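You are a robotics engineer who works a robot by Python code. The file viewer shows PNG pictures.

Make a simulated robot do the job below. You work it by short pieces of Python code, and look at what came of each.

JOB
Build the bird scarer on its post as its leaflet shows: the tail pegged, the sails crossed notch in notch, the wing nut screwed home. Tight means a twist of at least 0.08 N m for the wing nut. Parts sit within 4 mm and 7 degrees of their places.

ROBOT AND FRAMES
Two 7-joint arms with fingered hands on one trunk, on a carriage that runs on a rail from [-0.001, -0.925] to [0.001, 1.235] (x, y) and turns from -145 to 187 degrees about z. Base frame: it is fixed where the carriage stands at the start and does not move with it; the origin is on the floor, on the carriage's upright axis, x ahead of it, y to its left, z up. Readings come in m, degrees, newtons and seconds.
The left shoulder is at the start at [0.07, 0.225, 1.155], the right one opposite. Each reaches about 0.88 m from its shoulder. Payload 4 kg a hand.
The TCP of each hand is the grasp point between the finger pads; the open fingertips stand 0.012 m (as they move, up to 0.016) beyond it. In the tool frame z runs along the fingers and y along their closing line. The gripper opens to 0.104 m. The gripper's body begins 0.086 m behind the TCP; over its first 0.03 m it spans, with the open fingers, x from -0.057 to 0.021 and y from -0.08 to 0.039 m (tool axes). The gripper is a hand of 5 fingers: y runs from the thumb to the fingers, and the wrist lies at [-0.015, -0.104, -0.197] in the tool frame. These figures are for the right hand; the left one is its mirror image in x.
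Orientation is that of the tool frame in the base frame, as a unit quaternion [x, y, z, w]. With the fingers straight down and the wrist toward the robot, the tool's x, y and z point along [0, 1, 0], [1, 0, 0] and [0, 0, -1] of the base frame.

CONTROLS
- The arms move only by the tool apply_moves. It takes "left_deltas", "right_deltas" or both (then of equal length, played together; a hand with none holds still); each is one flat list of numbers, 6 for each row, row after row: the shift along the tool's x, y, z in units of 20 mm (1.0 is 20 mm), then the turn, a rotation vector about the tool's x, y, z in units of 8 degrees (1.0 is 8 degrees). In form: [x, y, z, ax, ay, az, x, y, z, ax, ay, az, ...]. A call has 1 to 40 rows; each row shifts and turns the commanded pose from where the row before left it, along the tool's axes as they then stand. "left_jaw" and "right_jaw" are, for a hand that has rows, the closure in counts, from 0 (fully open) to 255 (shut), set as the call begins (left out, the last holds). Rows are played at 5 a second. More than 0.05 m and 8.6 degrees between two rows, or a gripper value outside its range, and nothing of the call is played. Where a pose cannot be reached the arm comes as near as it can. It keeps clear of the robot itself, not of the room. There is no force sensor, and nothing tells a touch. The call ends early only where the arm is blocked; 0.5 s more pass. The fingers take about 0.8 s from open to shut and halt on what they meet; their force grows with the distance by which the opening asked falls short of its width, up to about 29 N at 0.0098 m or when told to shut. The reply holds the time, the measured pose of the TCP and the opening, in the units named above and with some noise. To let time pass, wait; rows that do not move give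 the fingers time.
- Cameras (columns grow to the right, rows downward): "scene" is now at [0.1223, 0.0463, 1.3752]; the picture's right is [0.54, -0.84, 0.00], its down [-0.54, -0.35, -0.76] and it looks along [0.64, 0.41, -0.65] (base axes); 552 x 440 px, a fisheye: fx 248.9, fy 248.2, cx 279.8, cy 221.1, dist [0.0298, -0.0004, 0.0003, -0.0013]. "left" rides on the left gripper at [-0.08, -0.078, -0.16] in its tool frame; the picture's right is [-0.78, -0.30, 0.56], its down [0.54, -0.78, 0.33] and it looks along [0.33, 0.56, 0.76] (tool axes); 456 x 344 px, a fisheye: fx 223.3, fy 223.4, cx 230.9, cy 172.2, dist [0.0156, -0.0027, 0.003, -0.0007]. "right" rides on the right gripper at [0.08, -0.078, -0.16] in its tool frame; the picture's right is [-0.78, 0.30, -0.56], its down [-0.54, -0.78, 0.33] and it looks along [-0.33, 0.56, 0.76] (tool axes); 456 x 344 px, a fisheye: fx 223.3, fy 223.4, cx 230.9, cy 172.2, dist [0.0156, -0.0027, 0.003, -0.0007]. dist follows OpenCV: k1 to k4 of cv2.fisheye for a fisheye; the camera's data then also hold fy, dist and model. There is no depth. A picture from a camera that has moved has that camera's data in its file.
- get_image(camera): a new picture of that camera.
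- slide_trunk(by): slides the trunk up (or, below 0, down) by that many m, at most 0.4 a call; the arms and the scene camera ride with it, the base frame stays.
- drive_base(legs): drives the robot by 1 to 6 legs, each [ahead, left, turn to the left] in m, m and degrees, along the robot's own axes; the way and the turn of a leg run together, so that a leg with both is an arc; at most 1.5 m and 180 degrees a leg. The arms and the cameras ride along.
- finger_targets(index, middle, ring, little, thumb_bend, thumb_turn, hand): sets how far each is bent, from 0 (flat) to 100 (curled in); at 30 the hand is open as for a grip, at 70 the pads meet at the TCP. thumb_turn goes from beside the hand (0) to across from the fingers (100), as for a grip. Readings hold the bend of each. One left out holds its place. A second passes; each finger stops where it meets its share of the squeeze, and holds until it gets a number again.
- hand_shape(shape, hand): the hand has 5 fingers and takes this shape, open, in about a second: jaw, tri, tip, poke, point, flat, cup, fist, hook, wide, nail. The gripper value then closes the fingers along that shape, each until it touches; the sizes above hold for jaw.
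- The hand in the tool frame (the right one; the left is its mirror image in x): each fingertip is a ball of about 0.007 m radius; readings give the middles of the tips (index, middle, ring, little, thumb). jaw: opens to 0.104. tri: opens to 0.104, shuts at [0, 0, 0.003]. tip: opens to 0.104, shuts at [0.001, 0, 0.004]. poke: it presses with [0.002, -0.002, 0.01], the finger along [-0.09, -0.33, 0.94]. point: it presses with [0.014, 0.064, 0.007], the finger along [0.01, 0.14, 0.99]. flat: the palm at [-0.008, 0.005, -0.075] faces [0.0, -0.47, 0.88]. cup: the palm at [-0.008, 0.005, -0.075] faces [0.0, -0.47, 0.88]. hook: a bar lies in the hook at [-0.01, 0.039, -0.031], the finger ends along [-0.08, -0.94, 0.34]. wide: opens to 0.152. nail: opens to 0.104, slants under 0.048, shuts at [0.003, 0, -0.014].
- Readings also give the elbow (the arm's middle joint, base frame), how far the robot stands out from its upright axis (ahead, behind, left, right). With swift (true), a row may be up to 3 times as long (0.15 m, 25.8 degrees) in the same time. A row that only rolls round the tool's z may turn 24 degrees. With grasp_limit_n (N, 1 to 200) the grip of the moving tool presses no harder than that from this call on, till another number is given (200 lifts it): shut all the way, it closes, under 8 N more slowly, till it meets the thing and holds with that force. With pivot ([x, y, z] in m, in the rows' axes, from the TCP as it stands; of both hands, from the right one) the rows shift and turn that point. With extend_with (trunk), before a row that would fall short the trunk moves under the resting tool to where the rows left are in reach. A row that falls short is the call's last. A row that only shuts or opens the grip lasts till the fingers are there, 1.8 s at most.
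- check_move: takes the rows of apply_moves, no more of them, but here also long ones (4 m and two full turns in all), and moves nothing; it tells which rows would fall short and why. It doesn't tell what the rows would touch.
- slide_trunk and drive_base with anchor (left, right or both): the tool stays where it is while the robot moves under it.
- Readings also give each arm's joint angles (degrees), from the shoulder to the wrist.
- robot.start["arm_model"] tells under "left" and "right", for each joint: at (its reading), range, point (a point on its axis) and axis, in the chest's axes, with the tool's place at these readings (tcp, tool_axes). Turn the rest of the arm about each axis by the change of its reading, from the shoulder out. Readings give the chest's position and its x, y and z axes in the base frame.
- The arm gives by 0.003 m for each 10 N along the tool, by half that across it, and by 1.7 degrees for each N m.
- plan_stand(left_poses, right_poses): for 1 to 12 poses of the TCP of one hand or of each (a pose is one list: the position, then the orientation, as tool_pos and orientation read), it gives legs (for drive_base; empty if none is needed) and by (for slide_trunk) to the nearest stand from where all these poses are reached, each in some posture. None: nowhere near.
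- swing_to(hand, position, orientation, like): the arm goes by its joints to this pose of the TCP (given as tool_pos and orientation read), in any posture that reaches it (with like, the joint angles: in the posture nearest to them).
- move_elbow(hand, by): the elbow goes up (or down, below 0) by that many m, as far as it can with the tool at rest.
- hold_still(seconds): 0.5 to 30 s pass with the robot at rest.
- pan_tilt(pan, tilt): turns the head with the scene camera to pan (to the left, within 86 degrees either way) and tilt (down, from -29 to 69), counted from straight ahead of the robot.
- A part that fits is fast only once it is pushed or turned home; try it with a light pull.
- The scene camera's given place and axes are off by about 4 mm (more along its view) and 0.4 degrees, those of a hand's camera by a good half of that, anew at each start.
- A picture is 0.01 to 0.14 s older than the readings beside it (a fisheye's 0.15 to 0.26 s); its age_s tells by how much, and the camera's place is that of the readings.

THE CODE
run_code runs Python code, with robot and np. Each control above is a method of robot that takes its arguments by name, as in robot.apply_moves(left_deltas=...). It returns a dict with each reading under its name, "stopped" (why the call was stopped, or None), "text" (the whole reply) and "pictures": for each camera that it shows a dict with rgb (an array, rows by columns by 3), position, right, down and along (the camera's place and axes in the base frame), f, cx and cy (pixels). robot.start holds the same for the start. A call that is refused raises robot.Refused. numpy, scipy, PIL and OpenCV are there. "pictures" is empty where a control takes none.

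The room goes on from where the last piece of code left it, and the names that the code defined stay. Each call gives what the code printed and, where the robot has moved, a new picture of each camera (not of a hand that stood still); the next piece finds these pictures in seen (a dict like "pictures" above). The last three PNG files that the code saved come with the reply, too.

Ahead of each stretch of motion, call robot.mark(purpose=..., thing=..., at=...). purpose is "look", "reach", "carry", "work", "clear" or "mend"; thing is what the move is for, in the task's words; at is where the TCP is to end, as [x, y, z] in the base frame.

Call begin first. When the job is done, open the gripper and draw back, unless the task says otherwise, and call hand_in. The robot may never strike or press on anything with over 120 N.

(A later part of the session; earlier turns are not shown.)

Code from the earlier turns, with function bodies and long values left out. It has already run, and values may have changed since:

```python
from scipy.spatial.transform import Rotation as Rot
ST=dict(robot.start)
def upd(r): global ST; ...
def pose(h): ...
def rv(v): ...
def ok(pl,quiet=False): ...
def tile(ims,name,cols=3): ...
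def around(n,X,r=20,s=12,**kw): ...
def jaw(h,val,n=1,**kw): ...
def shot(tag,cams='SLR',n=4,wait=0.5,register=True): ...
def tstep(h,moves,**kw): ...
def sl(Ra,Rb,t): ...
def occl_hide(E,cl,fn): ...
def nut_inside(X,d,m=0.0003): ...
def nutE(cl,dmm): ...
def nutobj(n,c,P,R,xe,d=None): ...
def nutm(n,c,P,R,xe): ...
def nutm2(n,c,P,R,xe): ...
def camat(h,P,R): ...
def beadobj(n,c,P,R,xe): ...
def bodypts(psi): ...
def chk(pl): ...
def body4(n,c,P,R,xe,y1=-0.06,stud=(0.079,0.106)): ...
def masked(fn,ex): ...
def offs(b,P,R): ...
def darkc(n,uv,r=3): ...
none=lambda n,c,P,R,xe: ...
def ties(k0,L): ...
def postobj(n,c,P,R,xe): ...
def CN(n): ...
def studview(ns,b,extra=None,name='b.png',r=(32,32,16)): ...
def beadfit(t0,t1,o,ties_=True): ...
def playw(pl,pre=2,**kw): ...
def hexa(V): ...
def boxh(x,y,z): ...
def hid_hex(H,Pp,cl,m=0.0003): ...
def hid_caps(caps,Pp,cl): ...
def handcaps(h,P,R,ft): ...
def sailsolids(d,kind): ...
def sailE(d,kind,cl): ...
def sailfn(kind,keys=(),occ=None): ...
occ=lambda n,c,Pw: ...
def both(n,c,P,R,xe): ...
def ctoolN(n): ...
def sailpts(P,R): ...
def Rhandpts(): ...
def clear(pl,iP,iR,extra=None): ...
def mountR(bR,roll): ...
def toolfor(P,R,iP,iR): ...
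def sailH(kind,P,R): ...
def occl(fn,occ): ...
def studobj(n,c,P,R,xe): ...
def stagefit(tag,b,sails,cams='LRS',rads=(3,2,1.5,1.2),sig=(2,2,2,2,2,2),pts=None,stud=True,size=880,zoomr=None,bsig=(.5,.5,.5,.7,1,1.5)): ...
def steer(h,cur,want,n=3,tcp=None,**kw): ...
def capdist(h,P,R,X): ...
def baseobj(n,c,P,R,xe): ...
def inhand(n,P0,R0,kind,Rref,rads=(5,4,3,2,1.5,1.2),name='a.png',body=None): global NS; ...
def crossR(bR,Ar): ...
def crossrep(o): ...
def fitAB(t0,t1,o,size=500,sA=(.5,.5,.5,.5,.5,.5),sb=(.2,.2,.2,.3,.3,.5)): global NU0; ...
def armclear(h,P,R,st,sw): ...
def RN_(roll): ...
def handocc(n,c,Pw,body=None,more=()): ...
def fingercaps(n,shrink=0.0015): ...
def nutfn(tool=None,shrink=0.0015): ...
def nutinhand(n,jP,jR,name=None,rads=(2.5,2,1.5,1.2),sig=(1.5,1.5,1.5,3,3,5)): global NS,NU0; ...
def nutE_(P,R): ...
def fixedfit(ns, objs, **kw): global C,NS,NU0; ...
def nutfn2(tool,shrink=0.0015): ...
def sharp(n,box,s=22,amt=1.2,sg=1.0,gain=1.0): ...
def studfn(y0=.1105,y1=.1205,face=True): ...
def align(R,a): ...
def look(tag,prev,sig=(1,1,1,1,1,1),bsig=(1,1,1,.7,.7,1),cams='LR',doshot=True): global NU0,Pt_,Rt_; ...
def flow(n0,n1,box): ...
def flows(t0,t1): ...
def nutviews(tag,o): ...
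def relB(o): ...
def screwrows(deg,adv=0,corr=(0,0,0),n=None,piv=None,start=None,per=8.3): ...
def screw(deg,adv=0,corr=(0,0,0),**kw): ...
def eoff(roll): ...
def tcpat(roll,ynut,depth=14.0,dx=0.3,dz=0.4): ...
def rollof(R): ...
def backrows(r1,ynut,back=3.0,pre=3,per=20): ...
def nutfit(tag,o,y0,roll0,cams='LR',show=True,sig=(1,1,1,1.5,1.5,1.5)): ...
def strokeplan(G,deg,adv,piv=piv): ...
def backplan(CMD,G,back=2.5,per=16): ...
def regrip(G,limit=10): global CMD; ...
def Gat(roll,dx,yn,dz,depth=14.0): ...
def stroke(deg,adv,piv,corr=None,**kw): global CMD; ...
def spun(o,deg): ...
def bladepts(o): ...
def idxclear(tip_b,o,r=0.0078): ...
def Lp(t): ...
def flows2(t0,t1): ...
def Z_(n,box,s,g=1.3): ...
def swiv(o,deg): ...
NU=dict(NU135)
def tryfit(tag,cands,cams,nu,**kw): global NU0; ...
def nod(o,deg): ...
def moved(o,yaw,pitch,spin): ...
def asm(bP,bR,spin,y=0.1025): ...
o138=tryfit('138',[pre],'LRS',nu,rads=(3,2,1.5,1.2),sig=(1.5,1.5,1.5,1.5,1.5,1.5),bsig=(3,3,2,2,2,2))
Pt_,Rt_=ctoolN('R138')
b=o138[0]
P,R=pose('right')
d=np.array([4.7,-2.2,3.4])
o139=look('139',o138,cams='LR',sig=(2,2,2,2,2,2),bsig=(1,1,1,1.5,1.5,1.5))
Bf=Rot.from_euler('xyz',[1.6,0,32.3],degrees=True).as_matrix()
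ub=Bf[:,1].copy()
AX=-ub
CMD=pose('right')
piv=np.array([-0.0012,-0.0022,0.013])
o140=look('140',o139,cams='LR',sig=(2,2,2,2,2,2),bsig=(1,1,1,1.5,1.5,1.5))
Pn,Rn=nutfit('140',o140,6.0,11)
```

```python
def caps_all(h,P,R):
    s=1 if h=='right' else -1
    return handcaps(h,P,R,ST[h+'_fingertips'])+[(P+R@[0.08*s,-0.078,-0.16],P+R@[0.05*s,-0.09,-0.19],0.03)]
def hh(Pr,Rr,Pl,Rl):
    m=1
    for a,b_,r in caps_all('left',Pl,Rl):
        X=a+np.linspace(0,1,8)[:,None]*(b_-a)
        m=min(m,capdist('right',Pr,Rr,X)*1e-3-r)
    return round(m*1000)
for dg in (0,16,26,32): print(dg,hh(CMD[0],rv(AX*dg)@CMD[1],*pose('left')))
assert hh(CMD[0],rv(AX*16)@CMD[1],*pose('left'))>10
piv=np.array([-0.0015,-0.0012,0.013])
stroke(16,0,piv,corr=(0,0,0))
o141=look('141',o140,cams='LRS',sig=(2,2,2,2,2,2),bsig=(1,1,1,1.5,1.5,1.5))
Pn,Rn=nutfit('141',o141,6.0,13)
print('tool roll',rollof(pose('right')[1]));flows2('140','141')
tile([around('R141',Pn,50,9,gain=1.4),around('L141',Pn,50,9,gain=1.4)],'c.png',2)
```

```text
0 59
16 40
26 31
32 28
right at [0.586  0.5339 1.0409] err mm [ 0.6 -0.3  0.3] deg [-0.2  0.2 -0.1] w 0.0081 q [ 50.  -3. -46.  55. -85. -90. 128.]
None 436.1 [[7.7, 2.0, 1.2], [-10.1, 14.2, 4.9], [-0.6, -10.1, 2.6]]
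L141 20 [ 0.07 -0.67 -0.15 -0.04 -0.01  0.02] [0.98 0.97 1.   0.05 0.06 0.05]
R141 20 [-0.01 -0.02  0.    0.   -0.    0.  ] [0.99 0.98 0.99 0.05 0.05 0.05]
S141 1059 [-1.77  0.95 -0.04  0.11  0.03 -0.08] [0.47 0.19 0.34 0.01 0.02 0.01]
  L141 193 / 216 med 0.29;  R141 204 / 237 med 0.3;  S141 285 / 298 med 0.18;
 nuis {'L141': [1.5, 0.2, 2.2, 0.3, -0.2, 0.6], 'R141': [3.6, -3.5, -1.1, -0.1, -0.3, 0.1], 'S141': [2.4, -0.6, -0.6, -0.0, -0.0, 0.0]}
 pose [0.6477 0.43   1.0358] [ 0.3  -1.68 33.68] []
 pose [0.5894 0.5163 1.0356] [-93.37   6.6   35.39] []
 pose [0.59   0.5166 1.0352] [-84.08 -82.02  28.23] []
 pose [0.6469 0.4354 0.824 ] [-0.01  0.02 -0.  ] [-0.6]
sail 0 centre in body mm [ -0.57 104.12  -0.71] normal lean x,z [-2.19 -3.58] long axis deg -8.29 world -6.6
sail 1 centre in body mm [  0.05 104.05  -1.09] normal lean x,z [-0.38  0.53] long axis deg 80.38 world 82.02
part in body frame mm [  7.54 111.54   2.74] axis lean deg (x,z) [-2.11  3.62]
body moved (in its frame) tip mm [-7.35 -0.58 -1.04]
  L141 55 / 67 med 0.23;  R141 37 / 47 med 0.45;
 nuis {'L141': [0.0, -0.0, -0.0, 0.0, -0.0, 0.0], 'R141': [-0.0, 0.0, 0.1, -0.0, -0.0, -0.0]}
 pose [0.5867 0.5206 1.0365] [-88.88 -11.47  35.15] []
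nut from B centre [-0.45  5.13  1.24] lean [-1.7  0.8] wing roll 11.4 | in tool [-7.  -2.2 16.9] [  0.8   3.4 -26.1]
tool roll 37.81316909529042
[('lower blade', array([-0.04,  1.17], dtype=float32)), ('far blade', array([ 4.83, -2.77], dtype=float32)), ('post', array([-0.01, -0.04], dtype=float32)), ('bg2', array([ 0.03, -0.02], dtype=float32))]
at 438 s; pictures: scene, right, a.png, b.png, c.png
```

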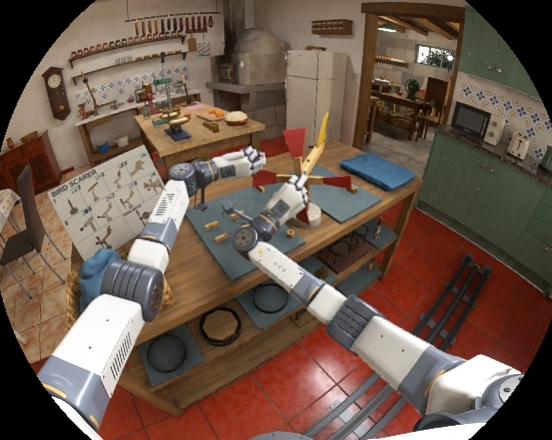

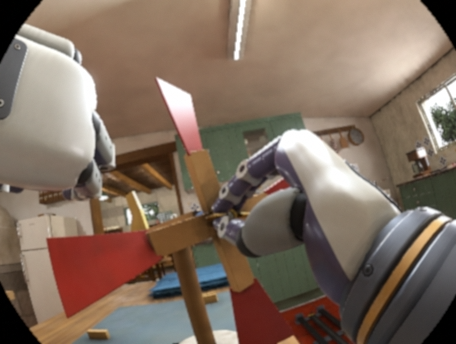

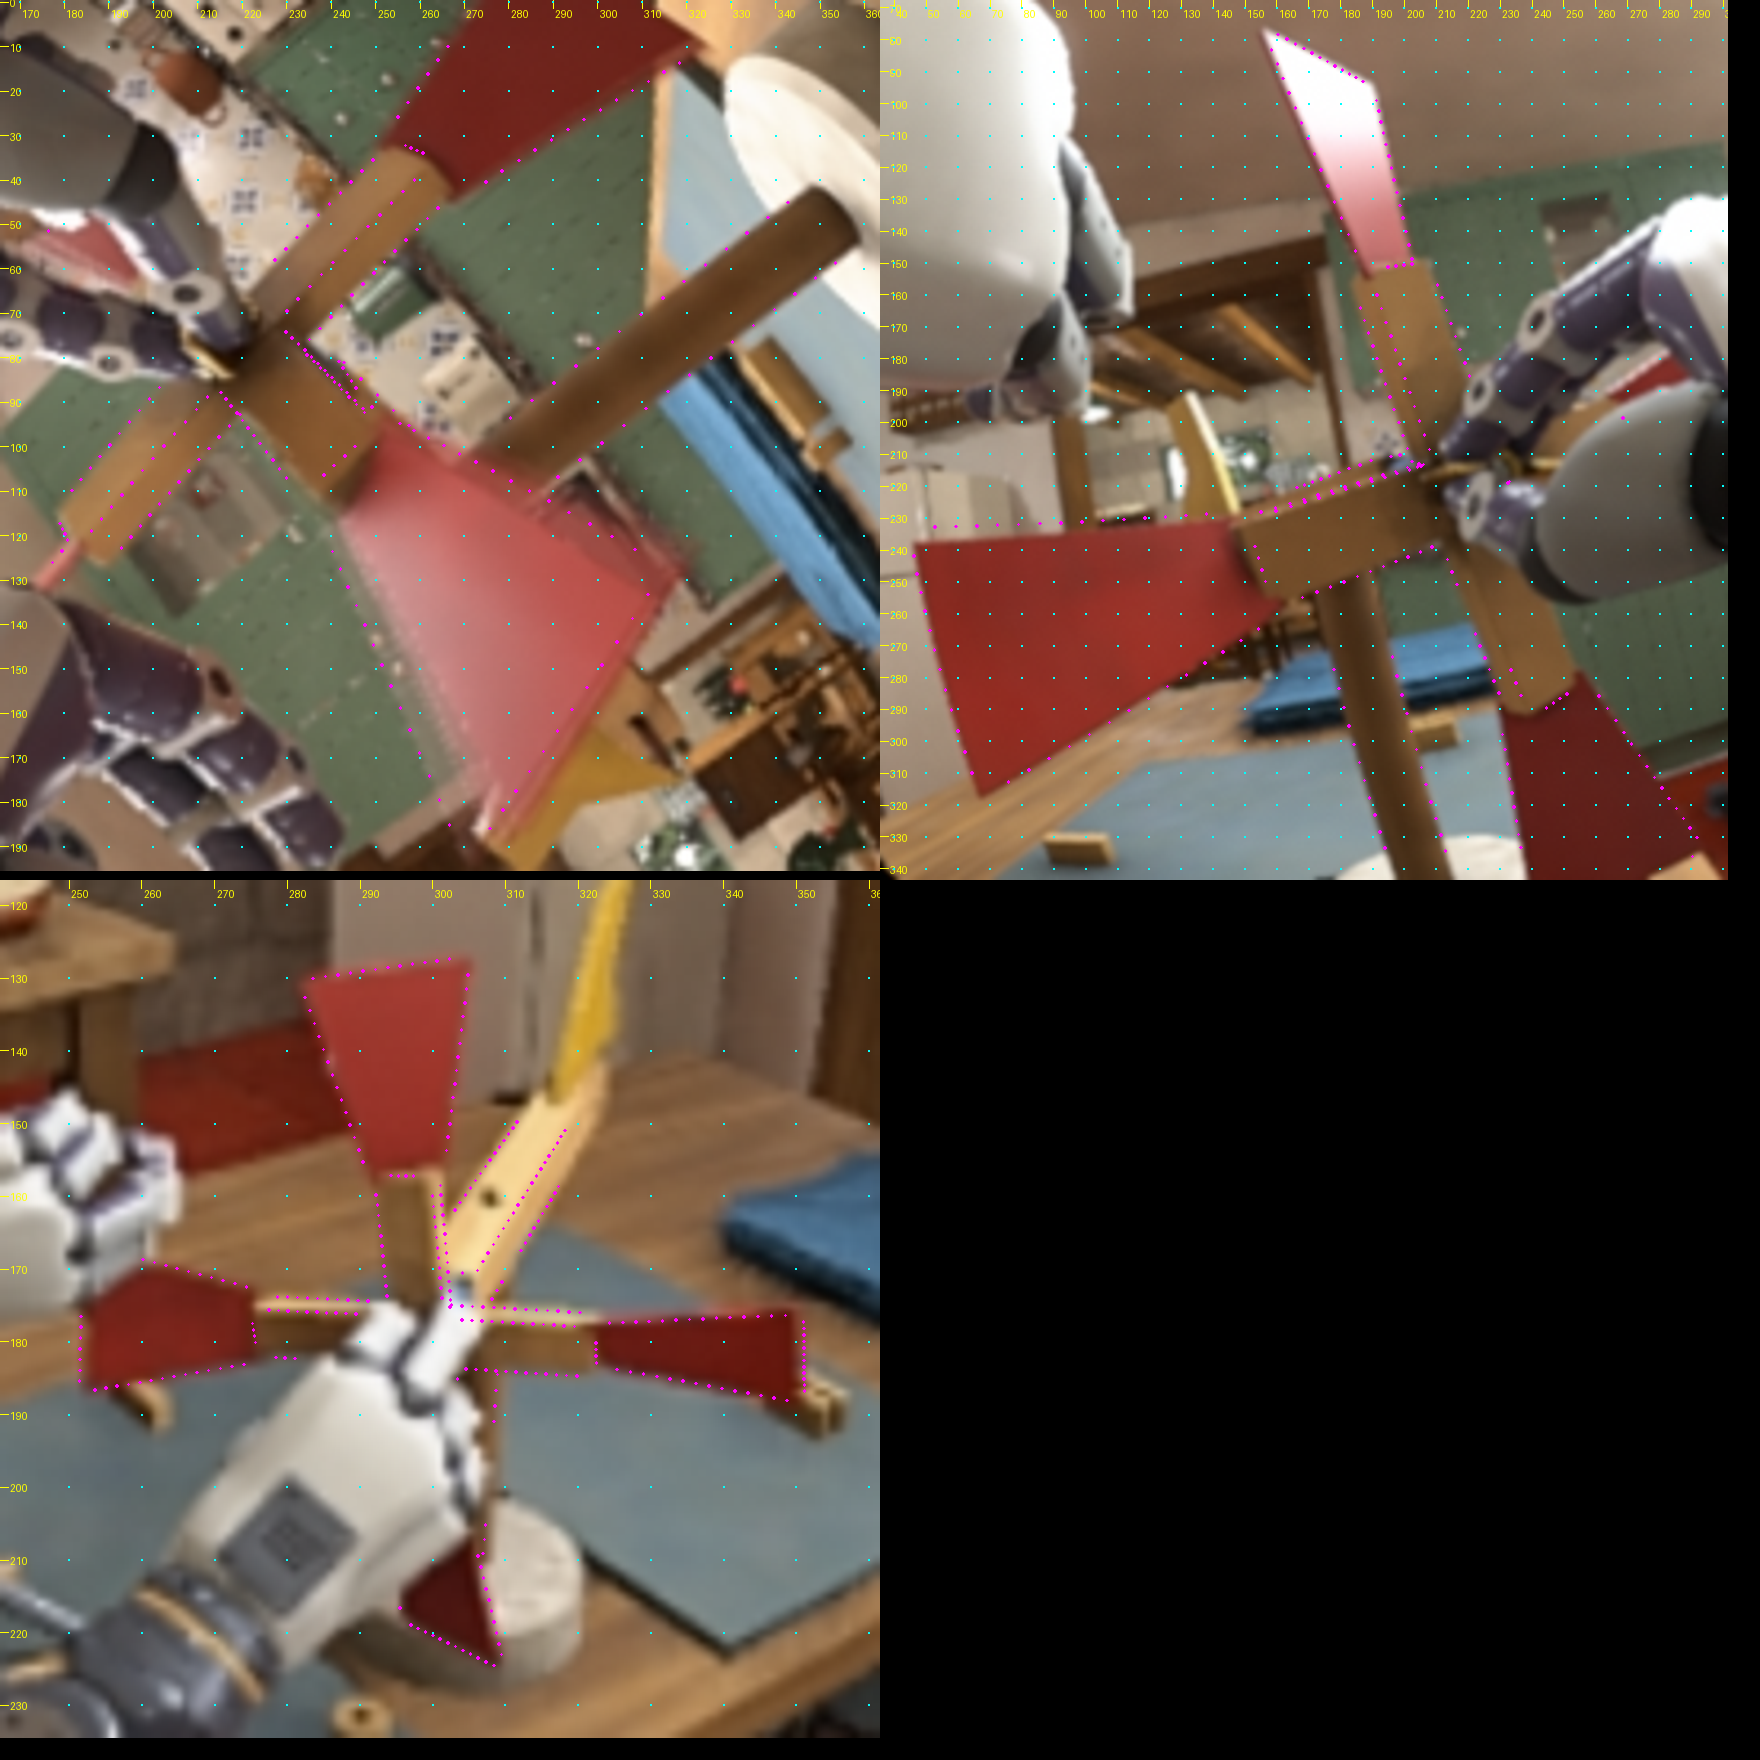

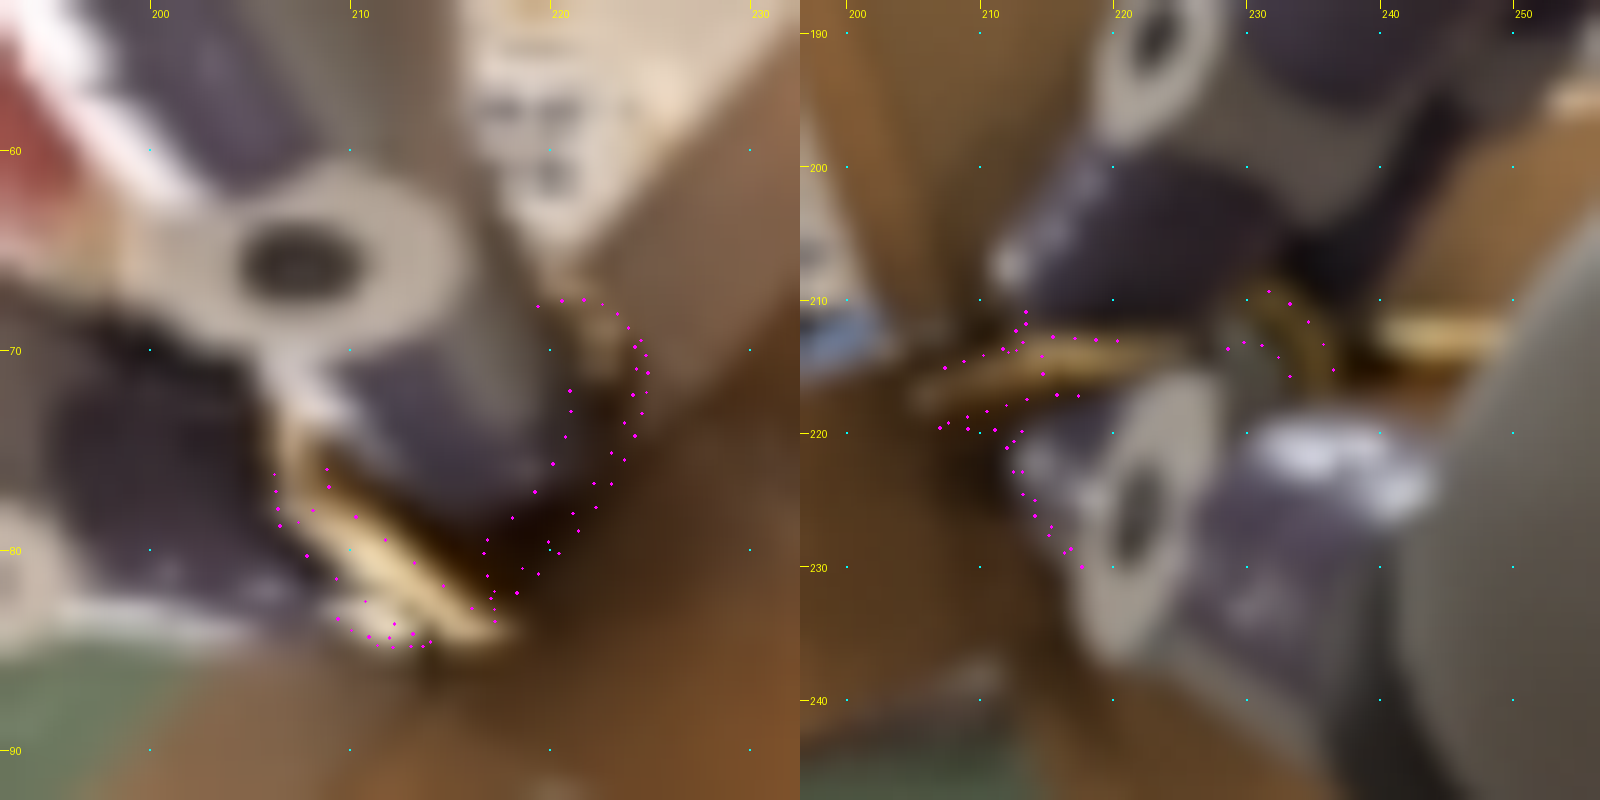

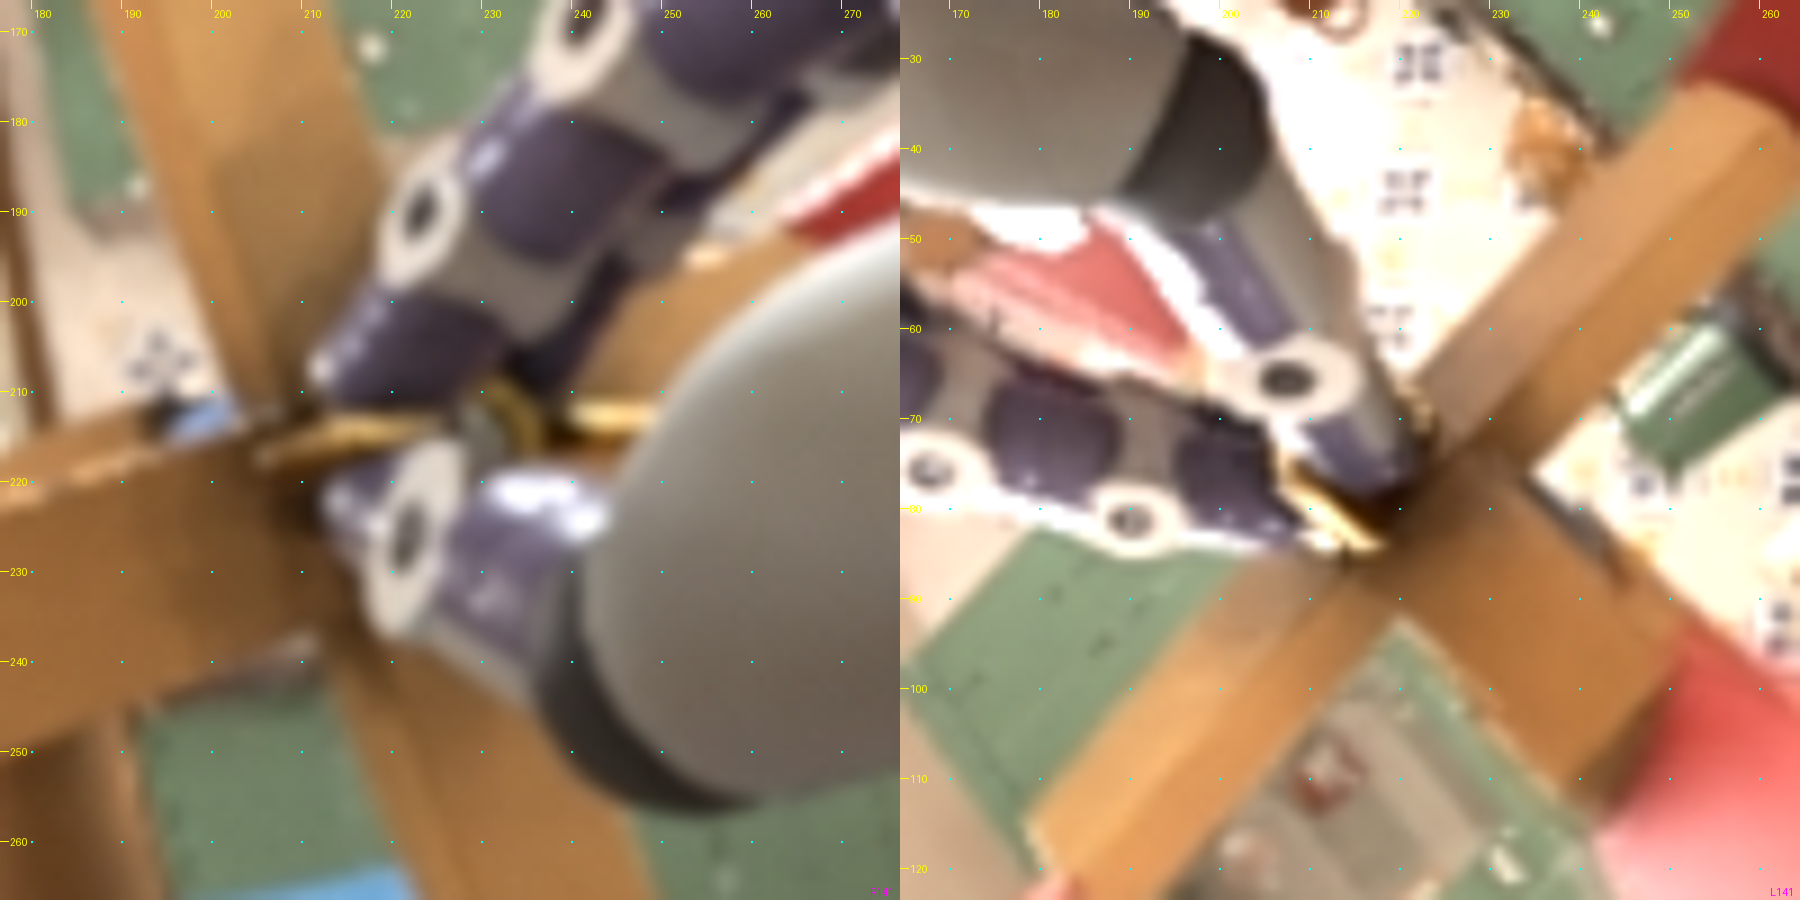

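```python
Bf=Rot.from_euler('xyz',[0.6,0,34.5],degrees=True).as_matrix();ub=Bf[:,1].copy();AX=-ub
piv=np.array([-0.0045,0.0,0.013])
for dg in (12,20,26): print(dg,ok({'right':tuple(np.array(v) for v in screwrows(dg,0,(0,0,0),piv=piv,start=CMD)['right'])}))
def tips(n=6):
    T=[]
    for i in range(n):
        r=robot.get_image(camera='right')
        if 'right_fingertips' in r: T.append(np.array(r['right_fingertips'])[[0,1,4]]*1000)
    return np.round(np.mean(T,0),1).tolist() if T else None
print('before',tips())
stroke(12,0,piv,corr=(0,0,0))
shot('142','LRS');print('after',tips(),np.round(np.array(ST['right_fingertips'])[[0,1,4]]*1000,1).tolist(),ST['right_gripper_width'])
flows2('141','142')
tile([around('R142',Pn,50,9,gain=1.4),around('L142',Pn,50,9,gain=1.4)],'c.png',2)
tile([Z_('L142',(150,0,430,200),3.4,1.1),Z_('S142',(240,105,370,235),5.2,1.1)],'b.png',2)
```

```text
right 2 rows ok
12 True
right 3 rows ok
20 True
right 4 rows ok
26 True
before None
right at [0.5855 0.5333 1.0417] err mm [ 0.7 -0.5  0.4] deg [-0.1  0.4  0. ] w 0.0059 q [ 54.  -4. -50.  52. -76. -97. 138.]
None 438.8 [[6.6, -1.4, -0.2], [-7.4, 13.9, 4.9], [-3.2, -10.0, 1.6]]
L142 33 [ 0.03 -0.13 -0.   -0.03 -0.   -0.03] [0.98 0.97 1.   0.04 0.05 0.05]
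R142 0 [0. 0. 0. 0. 0. 0.] [1.   1.   1.   0.06 0.06 0.06]
S142 1032 [-1.87  1.17  0.09  0.11  0.04 -0.06] [0.48 0.19 0.35 0.01 0.02 0.01]
after None [[7.7, -1.0, 0.8], [-9.4, 13.7, 5.4], [-1.7, -10.0, 2.2]] 0.0048
[('lower blade', array([0.08, 0.71], dtype=float32)), ('far blade', array([-0.8 ,  0.65], dtype=float32)), ('post', array([0.13, 0.06], dtype=float32)), ('bg2', array([ 0.04, -0.04], dtype=float32))]
at 440 s; pictures: scene, right, c.png, b.png
```

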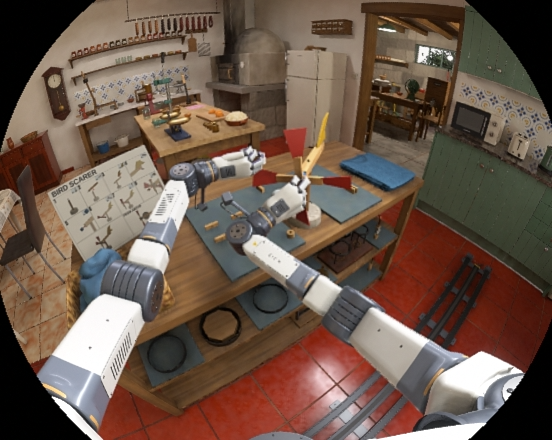

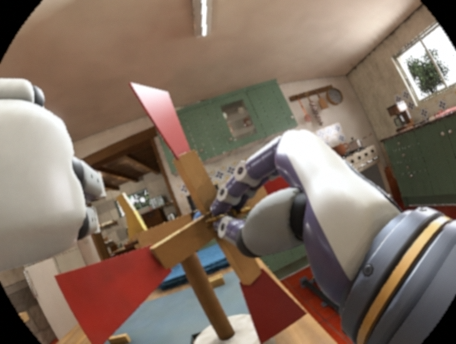

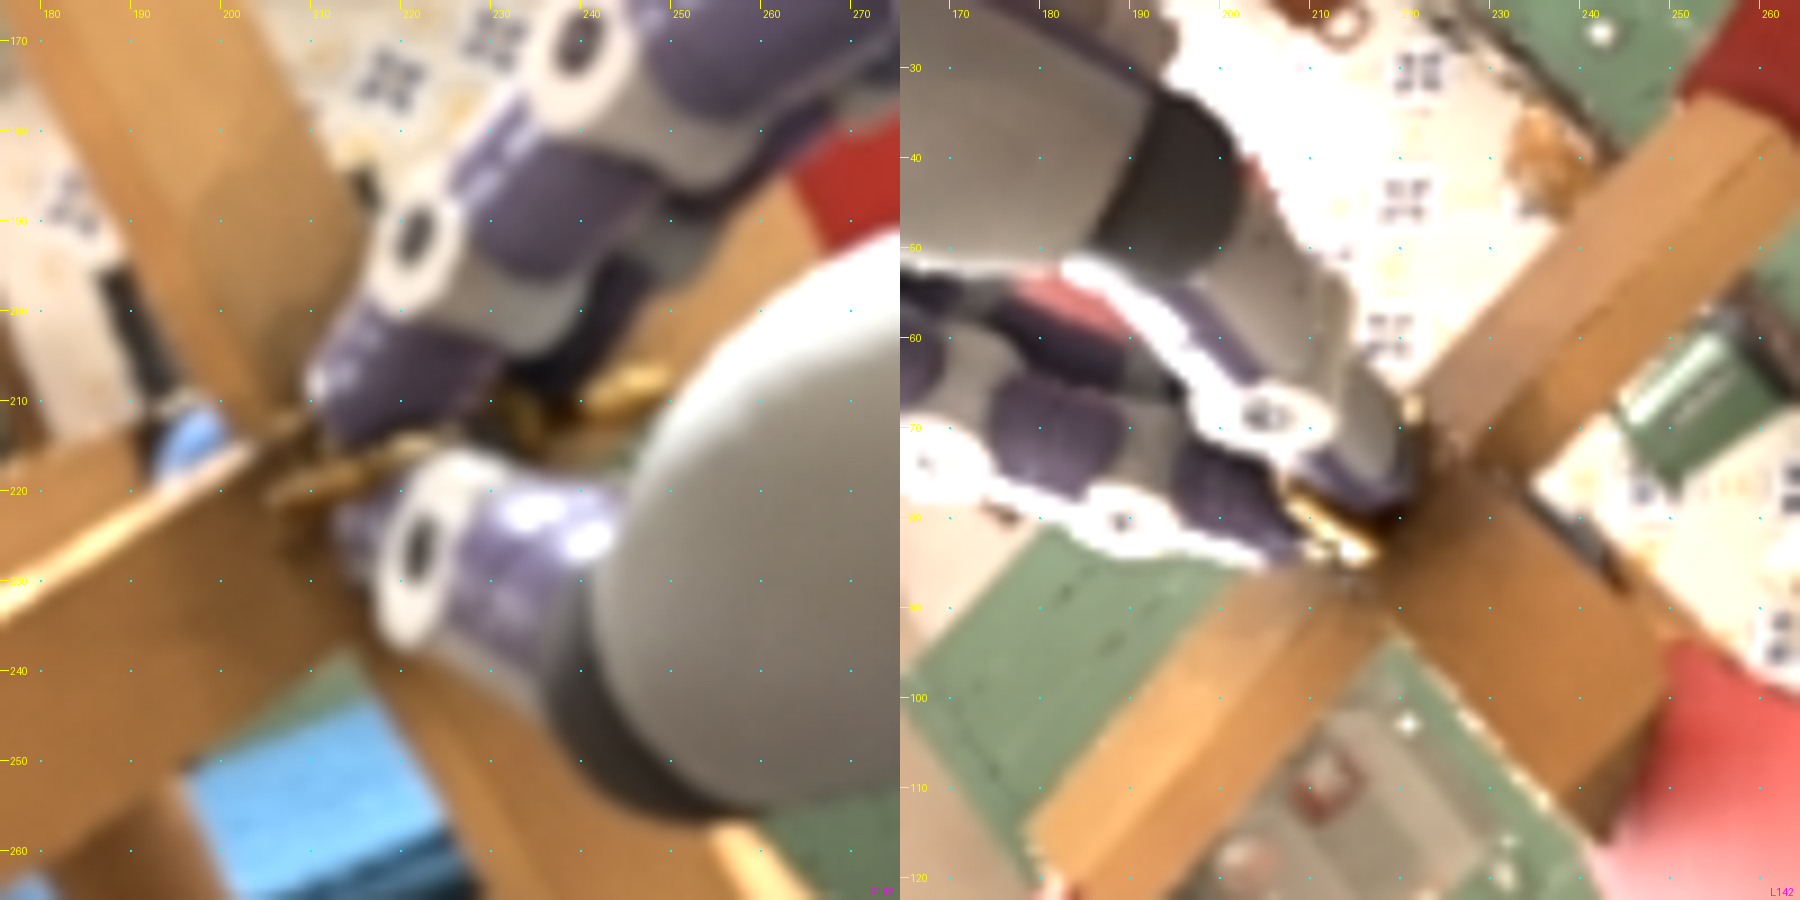

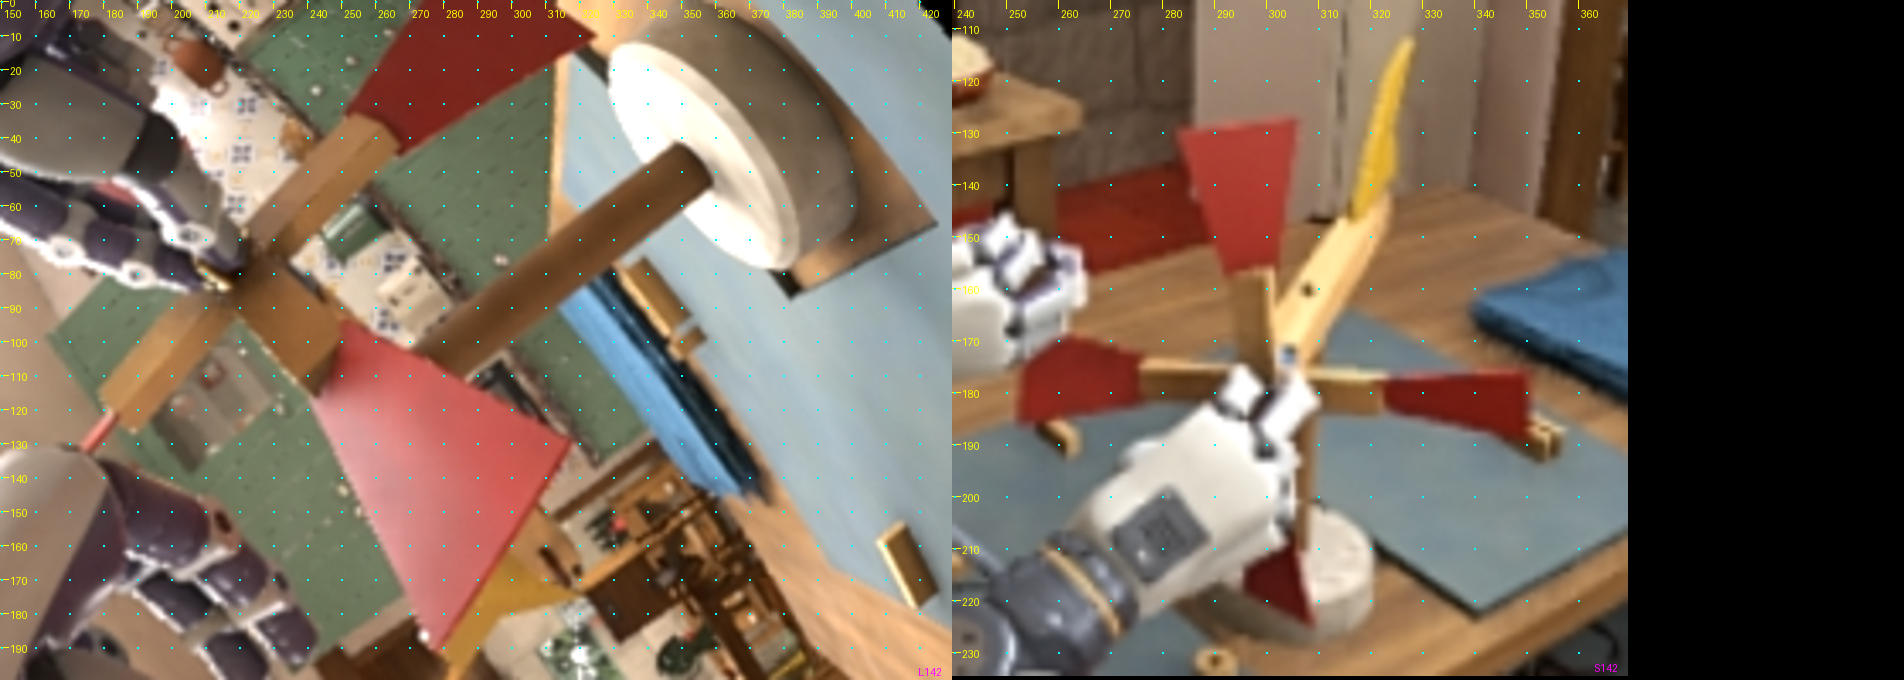

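```python
print(ST['right_bend'])
robot.mark(purpose='work',thing='wing nut',at=pose('right')[0].tolist())
r=upd(robot.finger_targets(index=62,hand='right'));print(r['stopped'],ST['right_bend'],np.round(np.array(ST['right_fingertips'])[[0,1,4]]*1000,1).tolist(),ST['right_gripper_width'])
shot('143','LRS',wait=0)
flows2('142','143')
tile([around('R143',Pn,50,9,gain=1.4),around('L143',Pn,50,9,gain=1.4)],'c.png',2)
tile([Z_('L143',(150,0,430,200),3.4,1.1),Z_('S143',(240,105,370,235),5.2,1.1)],'b.png',2)
```

```text
[73.0, 64.0, 100.0, 100.0, 67.0, 100.0]
None [65.0, 63.0, 100.0, 100.0, 67.0, 100.0] [[10.3, 13.2, 3.9], [-7.5, 14.9, 5.7], [-1.7, -10.0, 2.2]] 0.0109
L143 52 [-0.37 -0.5  -0.02  0.   -0.04  0.01] [0.91 0.71 0.98 0.04 0.05 0.03]
R143 0 [0. 0. 0. 0. 0. 0.] [1.   1.   1.   0.06 0.06 0.06]
S143 998 [-1.9   1.27 -0.36  0.11  0.05 -0.05] [0.48 0.2  0.36 0.01 0.02 0.01]
[('lower blade', array([-0.07, -0.46], dtype=float32)), ('far blade', array([-0.54,  0.42], dtype=float32)), ('post', array([ 0.03, -0.02], dtype=float32)), ('bg2', array([ 0.01, -0.01], dtype=float32))]
at 441 s; pictures: scene, right, c.png, b.png
```

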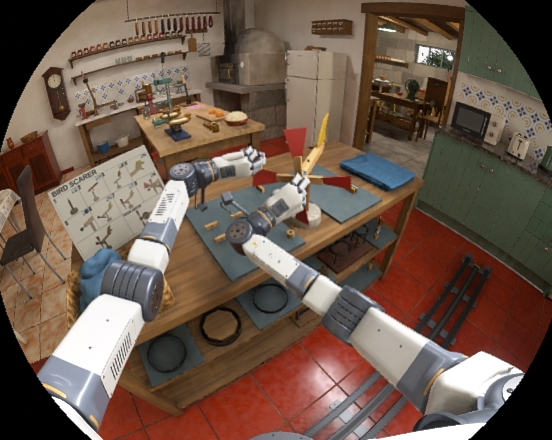

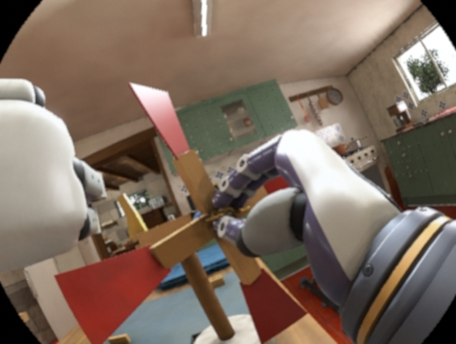

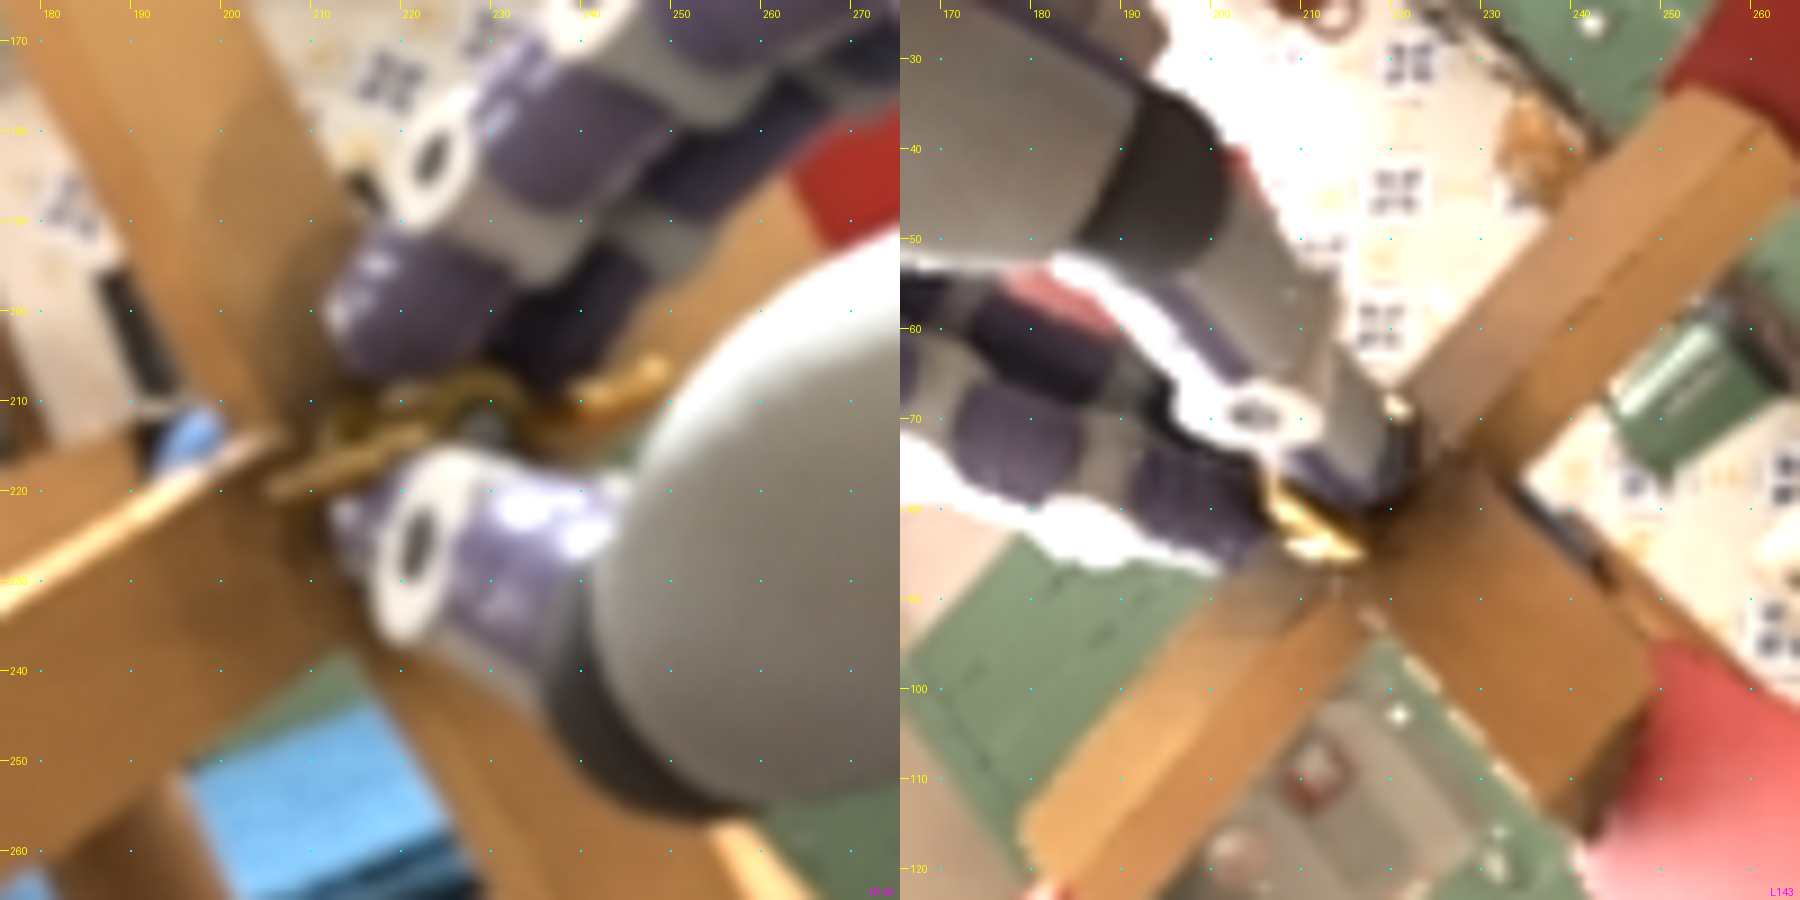

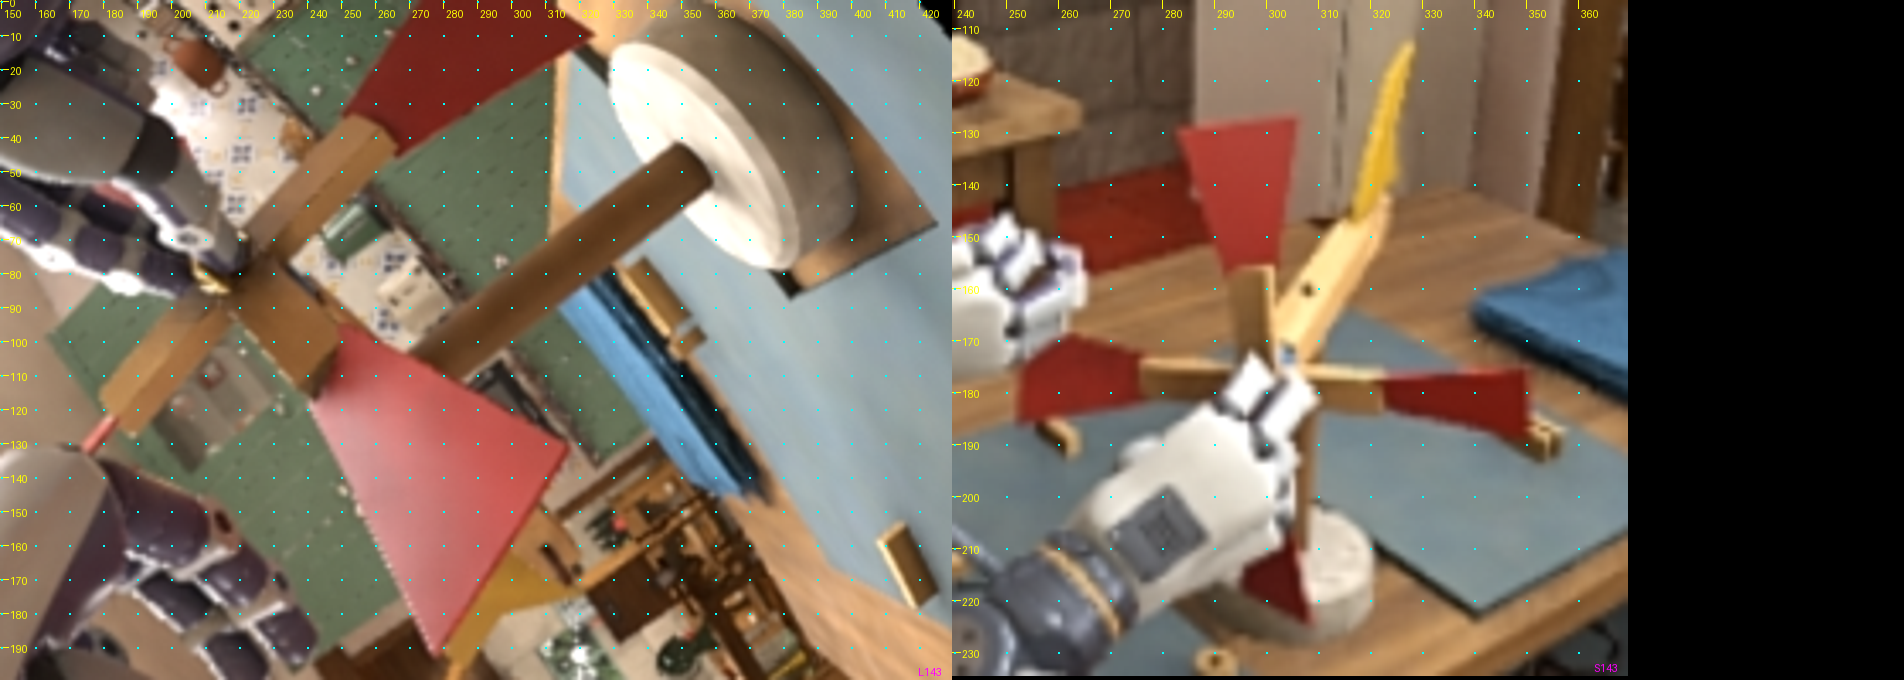

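```python
piv=np.array([-0.0035,0.001,0.013])
print(hh(CMD[0],rv(AX*10)@CMD[1],*pose('left')))
stroke(10,0,piv,corr=(0,0,0))
print(ST['right_bend'],ST['right_gripper_width'])
shot('144','LRS');print(ST['right_bend'],np.round(np.array(ST['right_fingertips'])[[0,1,4]]*1000,1).tolist(),ST['right_gripper_width'])
flows2('143','144')
tile([around('R144',Pn,50,9,gain=1.4),around('L144',Pn,50,9,gain=1.4)],'c.png',2)
tile([Z_('L144',(150,0,430,200),3.4,1.1),Z_('S144',(240,105,370,235),5.2,1.1)],'b.png',2)
```

```text
31
right at [0.5859 0.5335 1.0423] err mm [1.4 0.  0.4] deg [-0.3  0.6 -0.4] w 0.0141 q [  57.   -4.  -54.   50.  -66. -102.  146.]
None 441.3 [[11.4, 15.5, 5.0], [-7.5, 14.9, 5.7], [-2.1, -10.7, 2.2]]
[63.0, 64.0, 100.0, 100.0, 67.0, 100.0] 0.0141
L144 58 [-0.3  -1.11 -0.56 -0.01 -0.02 -0.04] [0.94 0.74 0.97 0.04 0.05 0.04]
R144 0 [0. 0. 0. 0. 0. 0.] [1.   1.   1.   0.06 0.06 0.06]
S144 1051 [-1.42  1.04 -0.56  0.1   0.03 -0.08] [0.48 0.19 0.35 0.01 0.02 0.01]
[63.0, 64.0, 100.0, 100.0, 67.0, 100.0] [[11.4, 15.5, 5.0], [-7.5, 14.9, 5.7], [-2.1, -10.7, 2.2]] 0.0141
[('lower blade', array([-0.02,  0.83], dtype=float32)), ('far blade', array([ 0.61, -0.15], dtype=float32)), ('post', array([-0.06, -0.13], dtype=float32)), ('bg2', array([-0.01, -0.  ], dtype=float32))]
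at 442 s; pictures: scene, right, c.png, b.png
```

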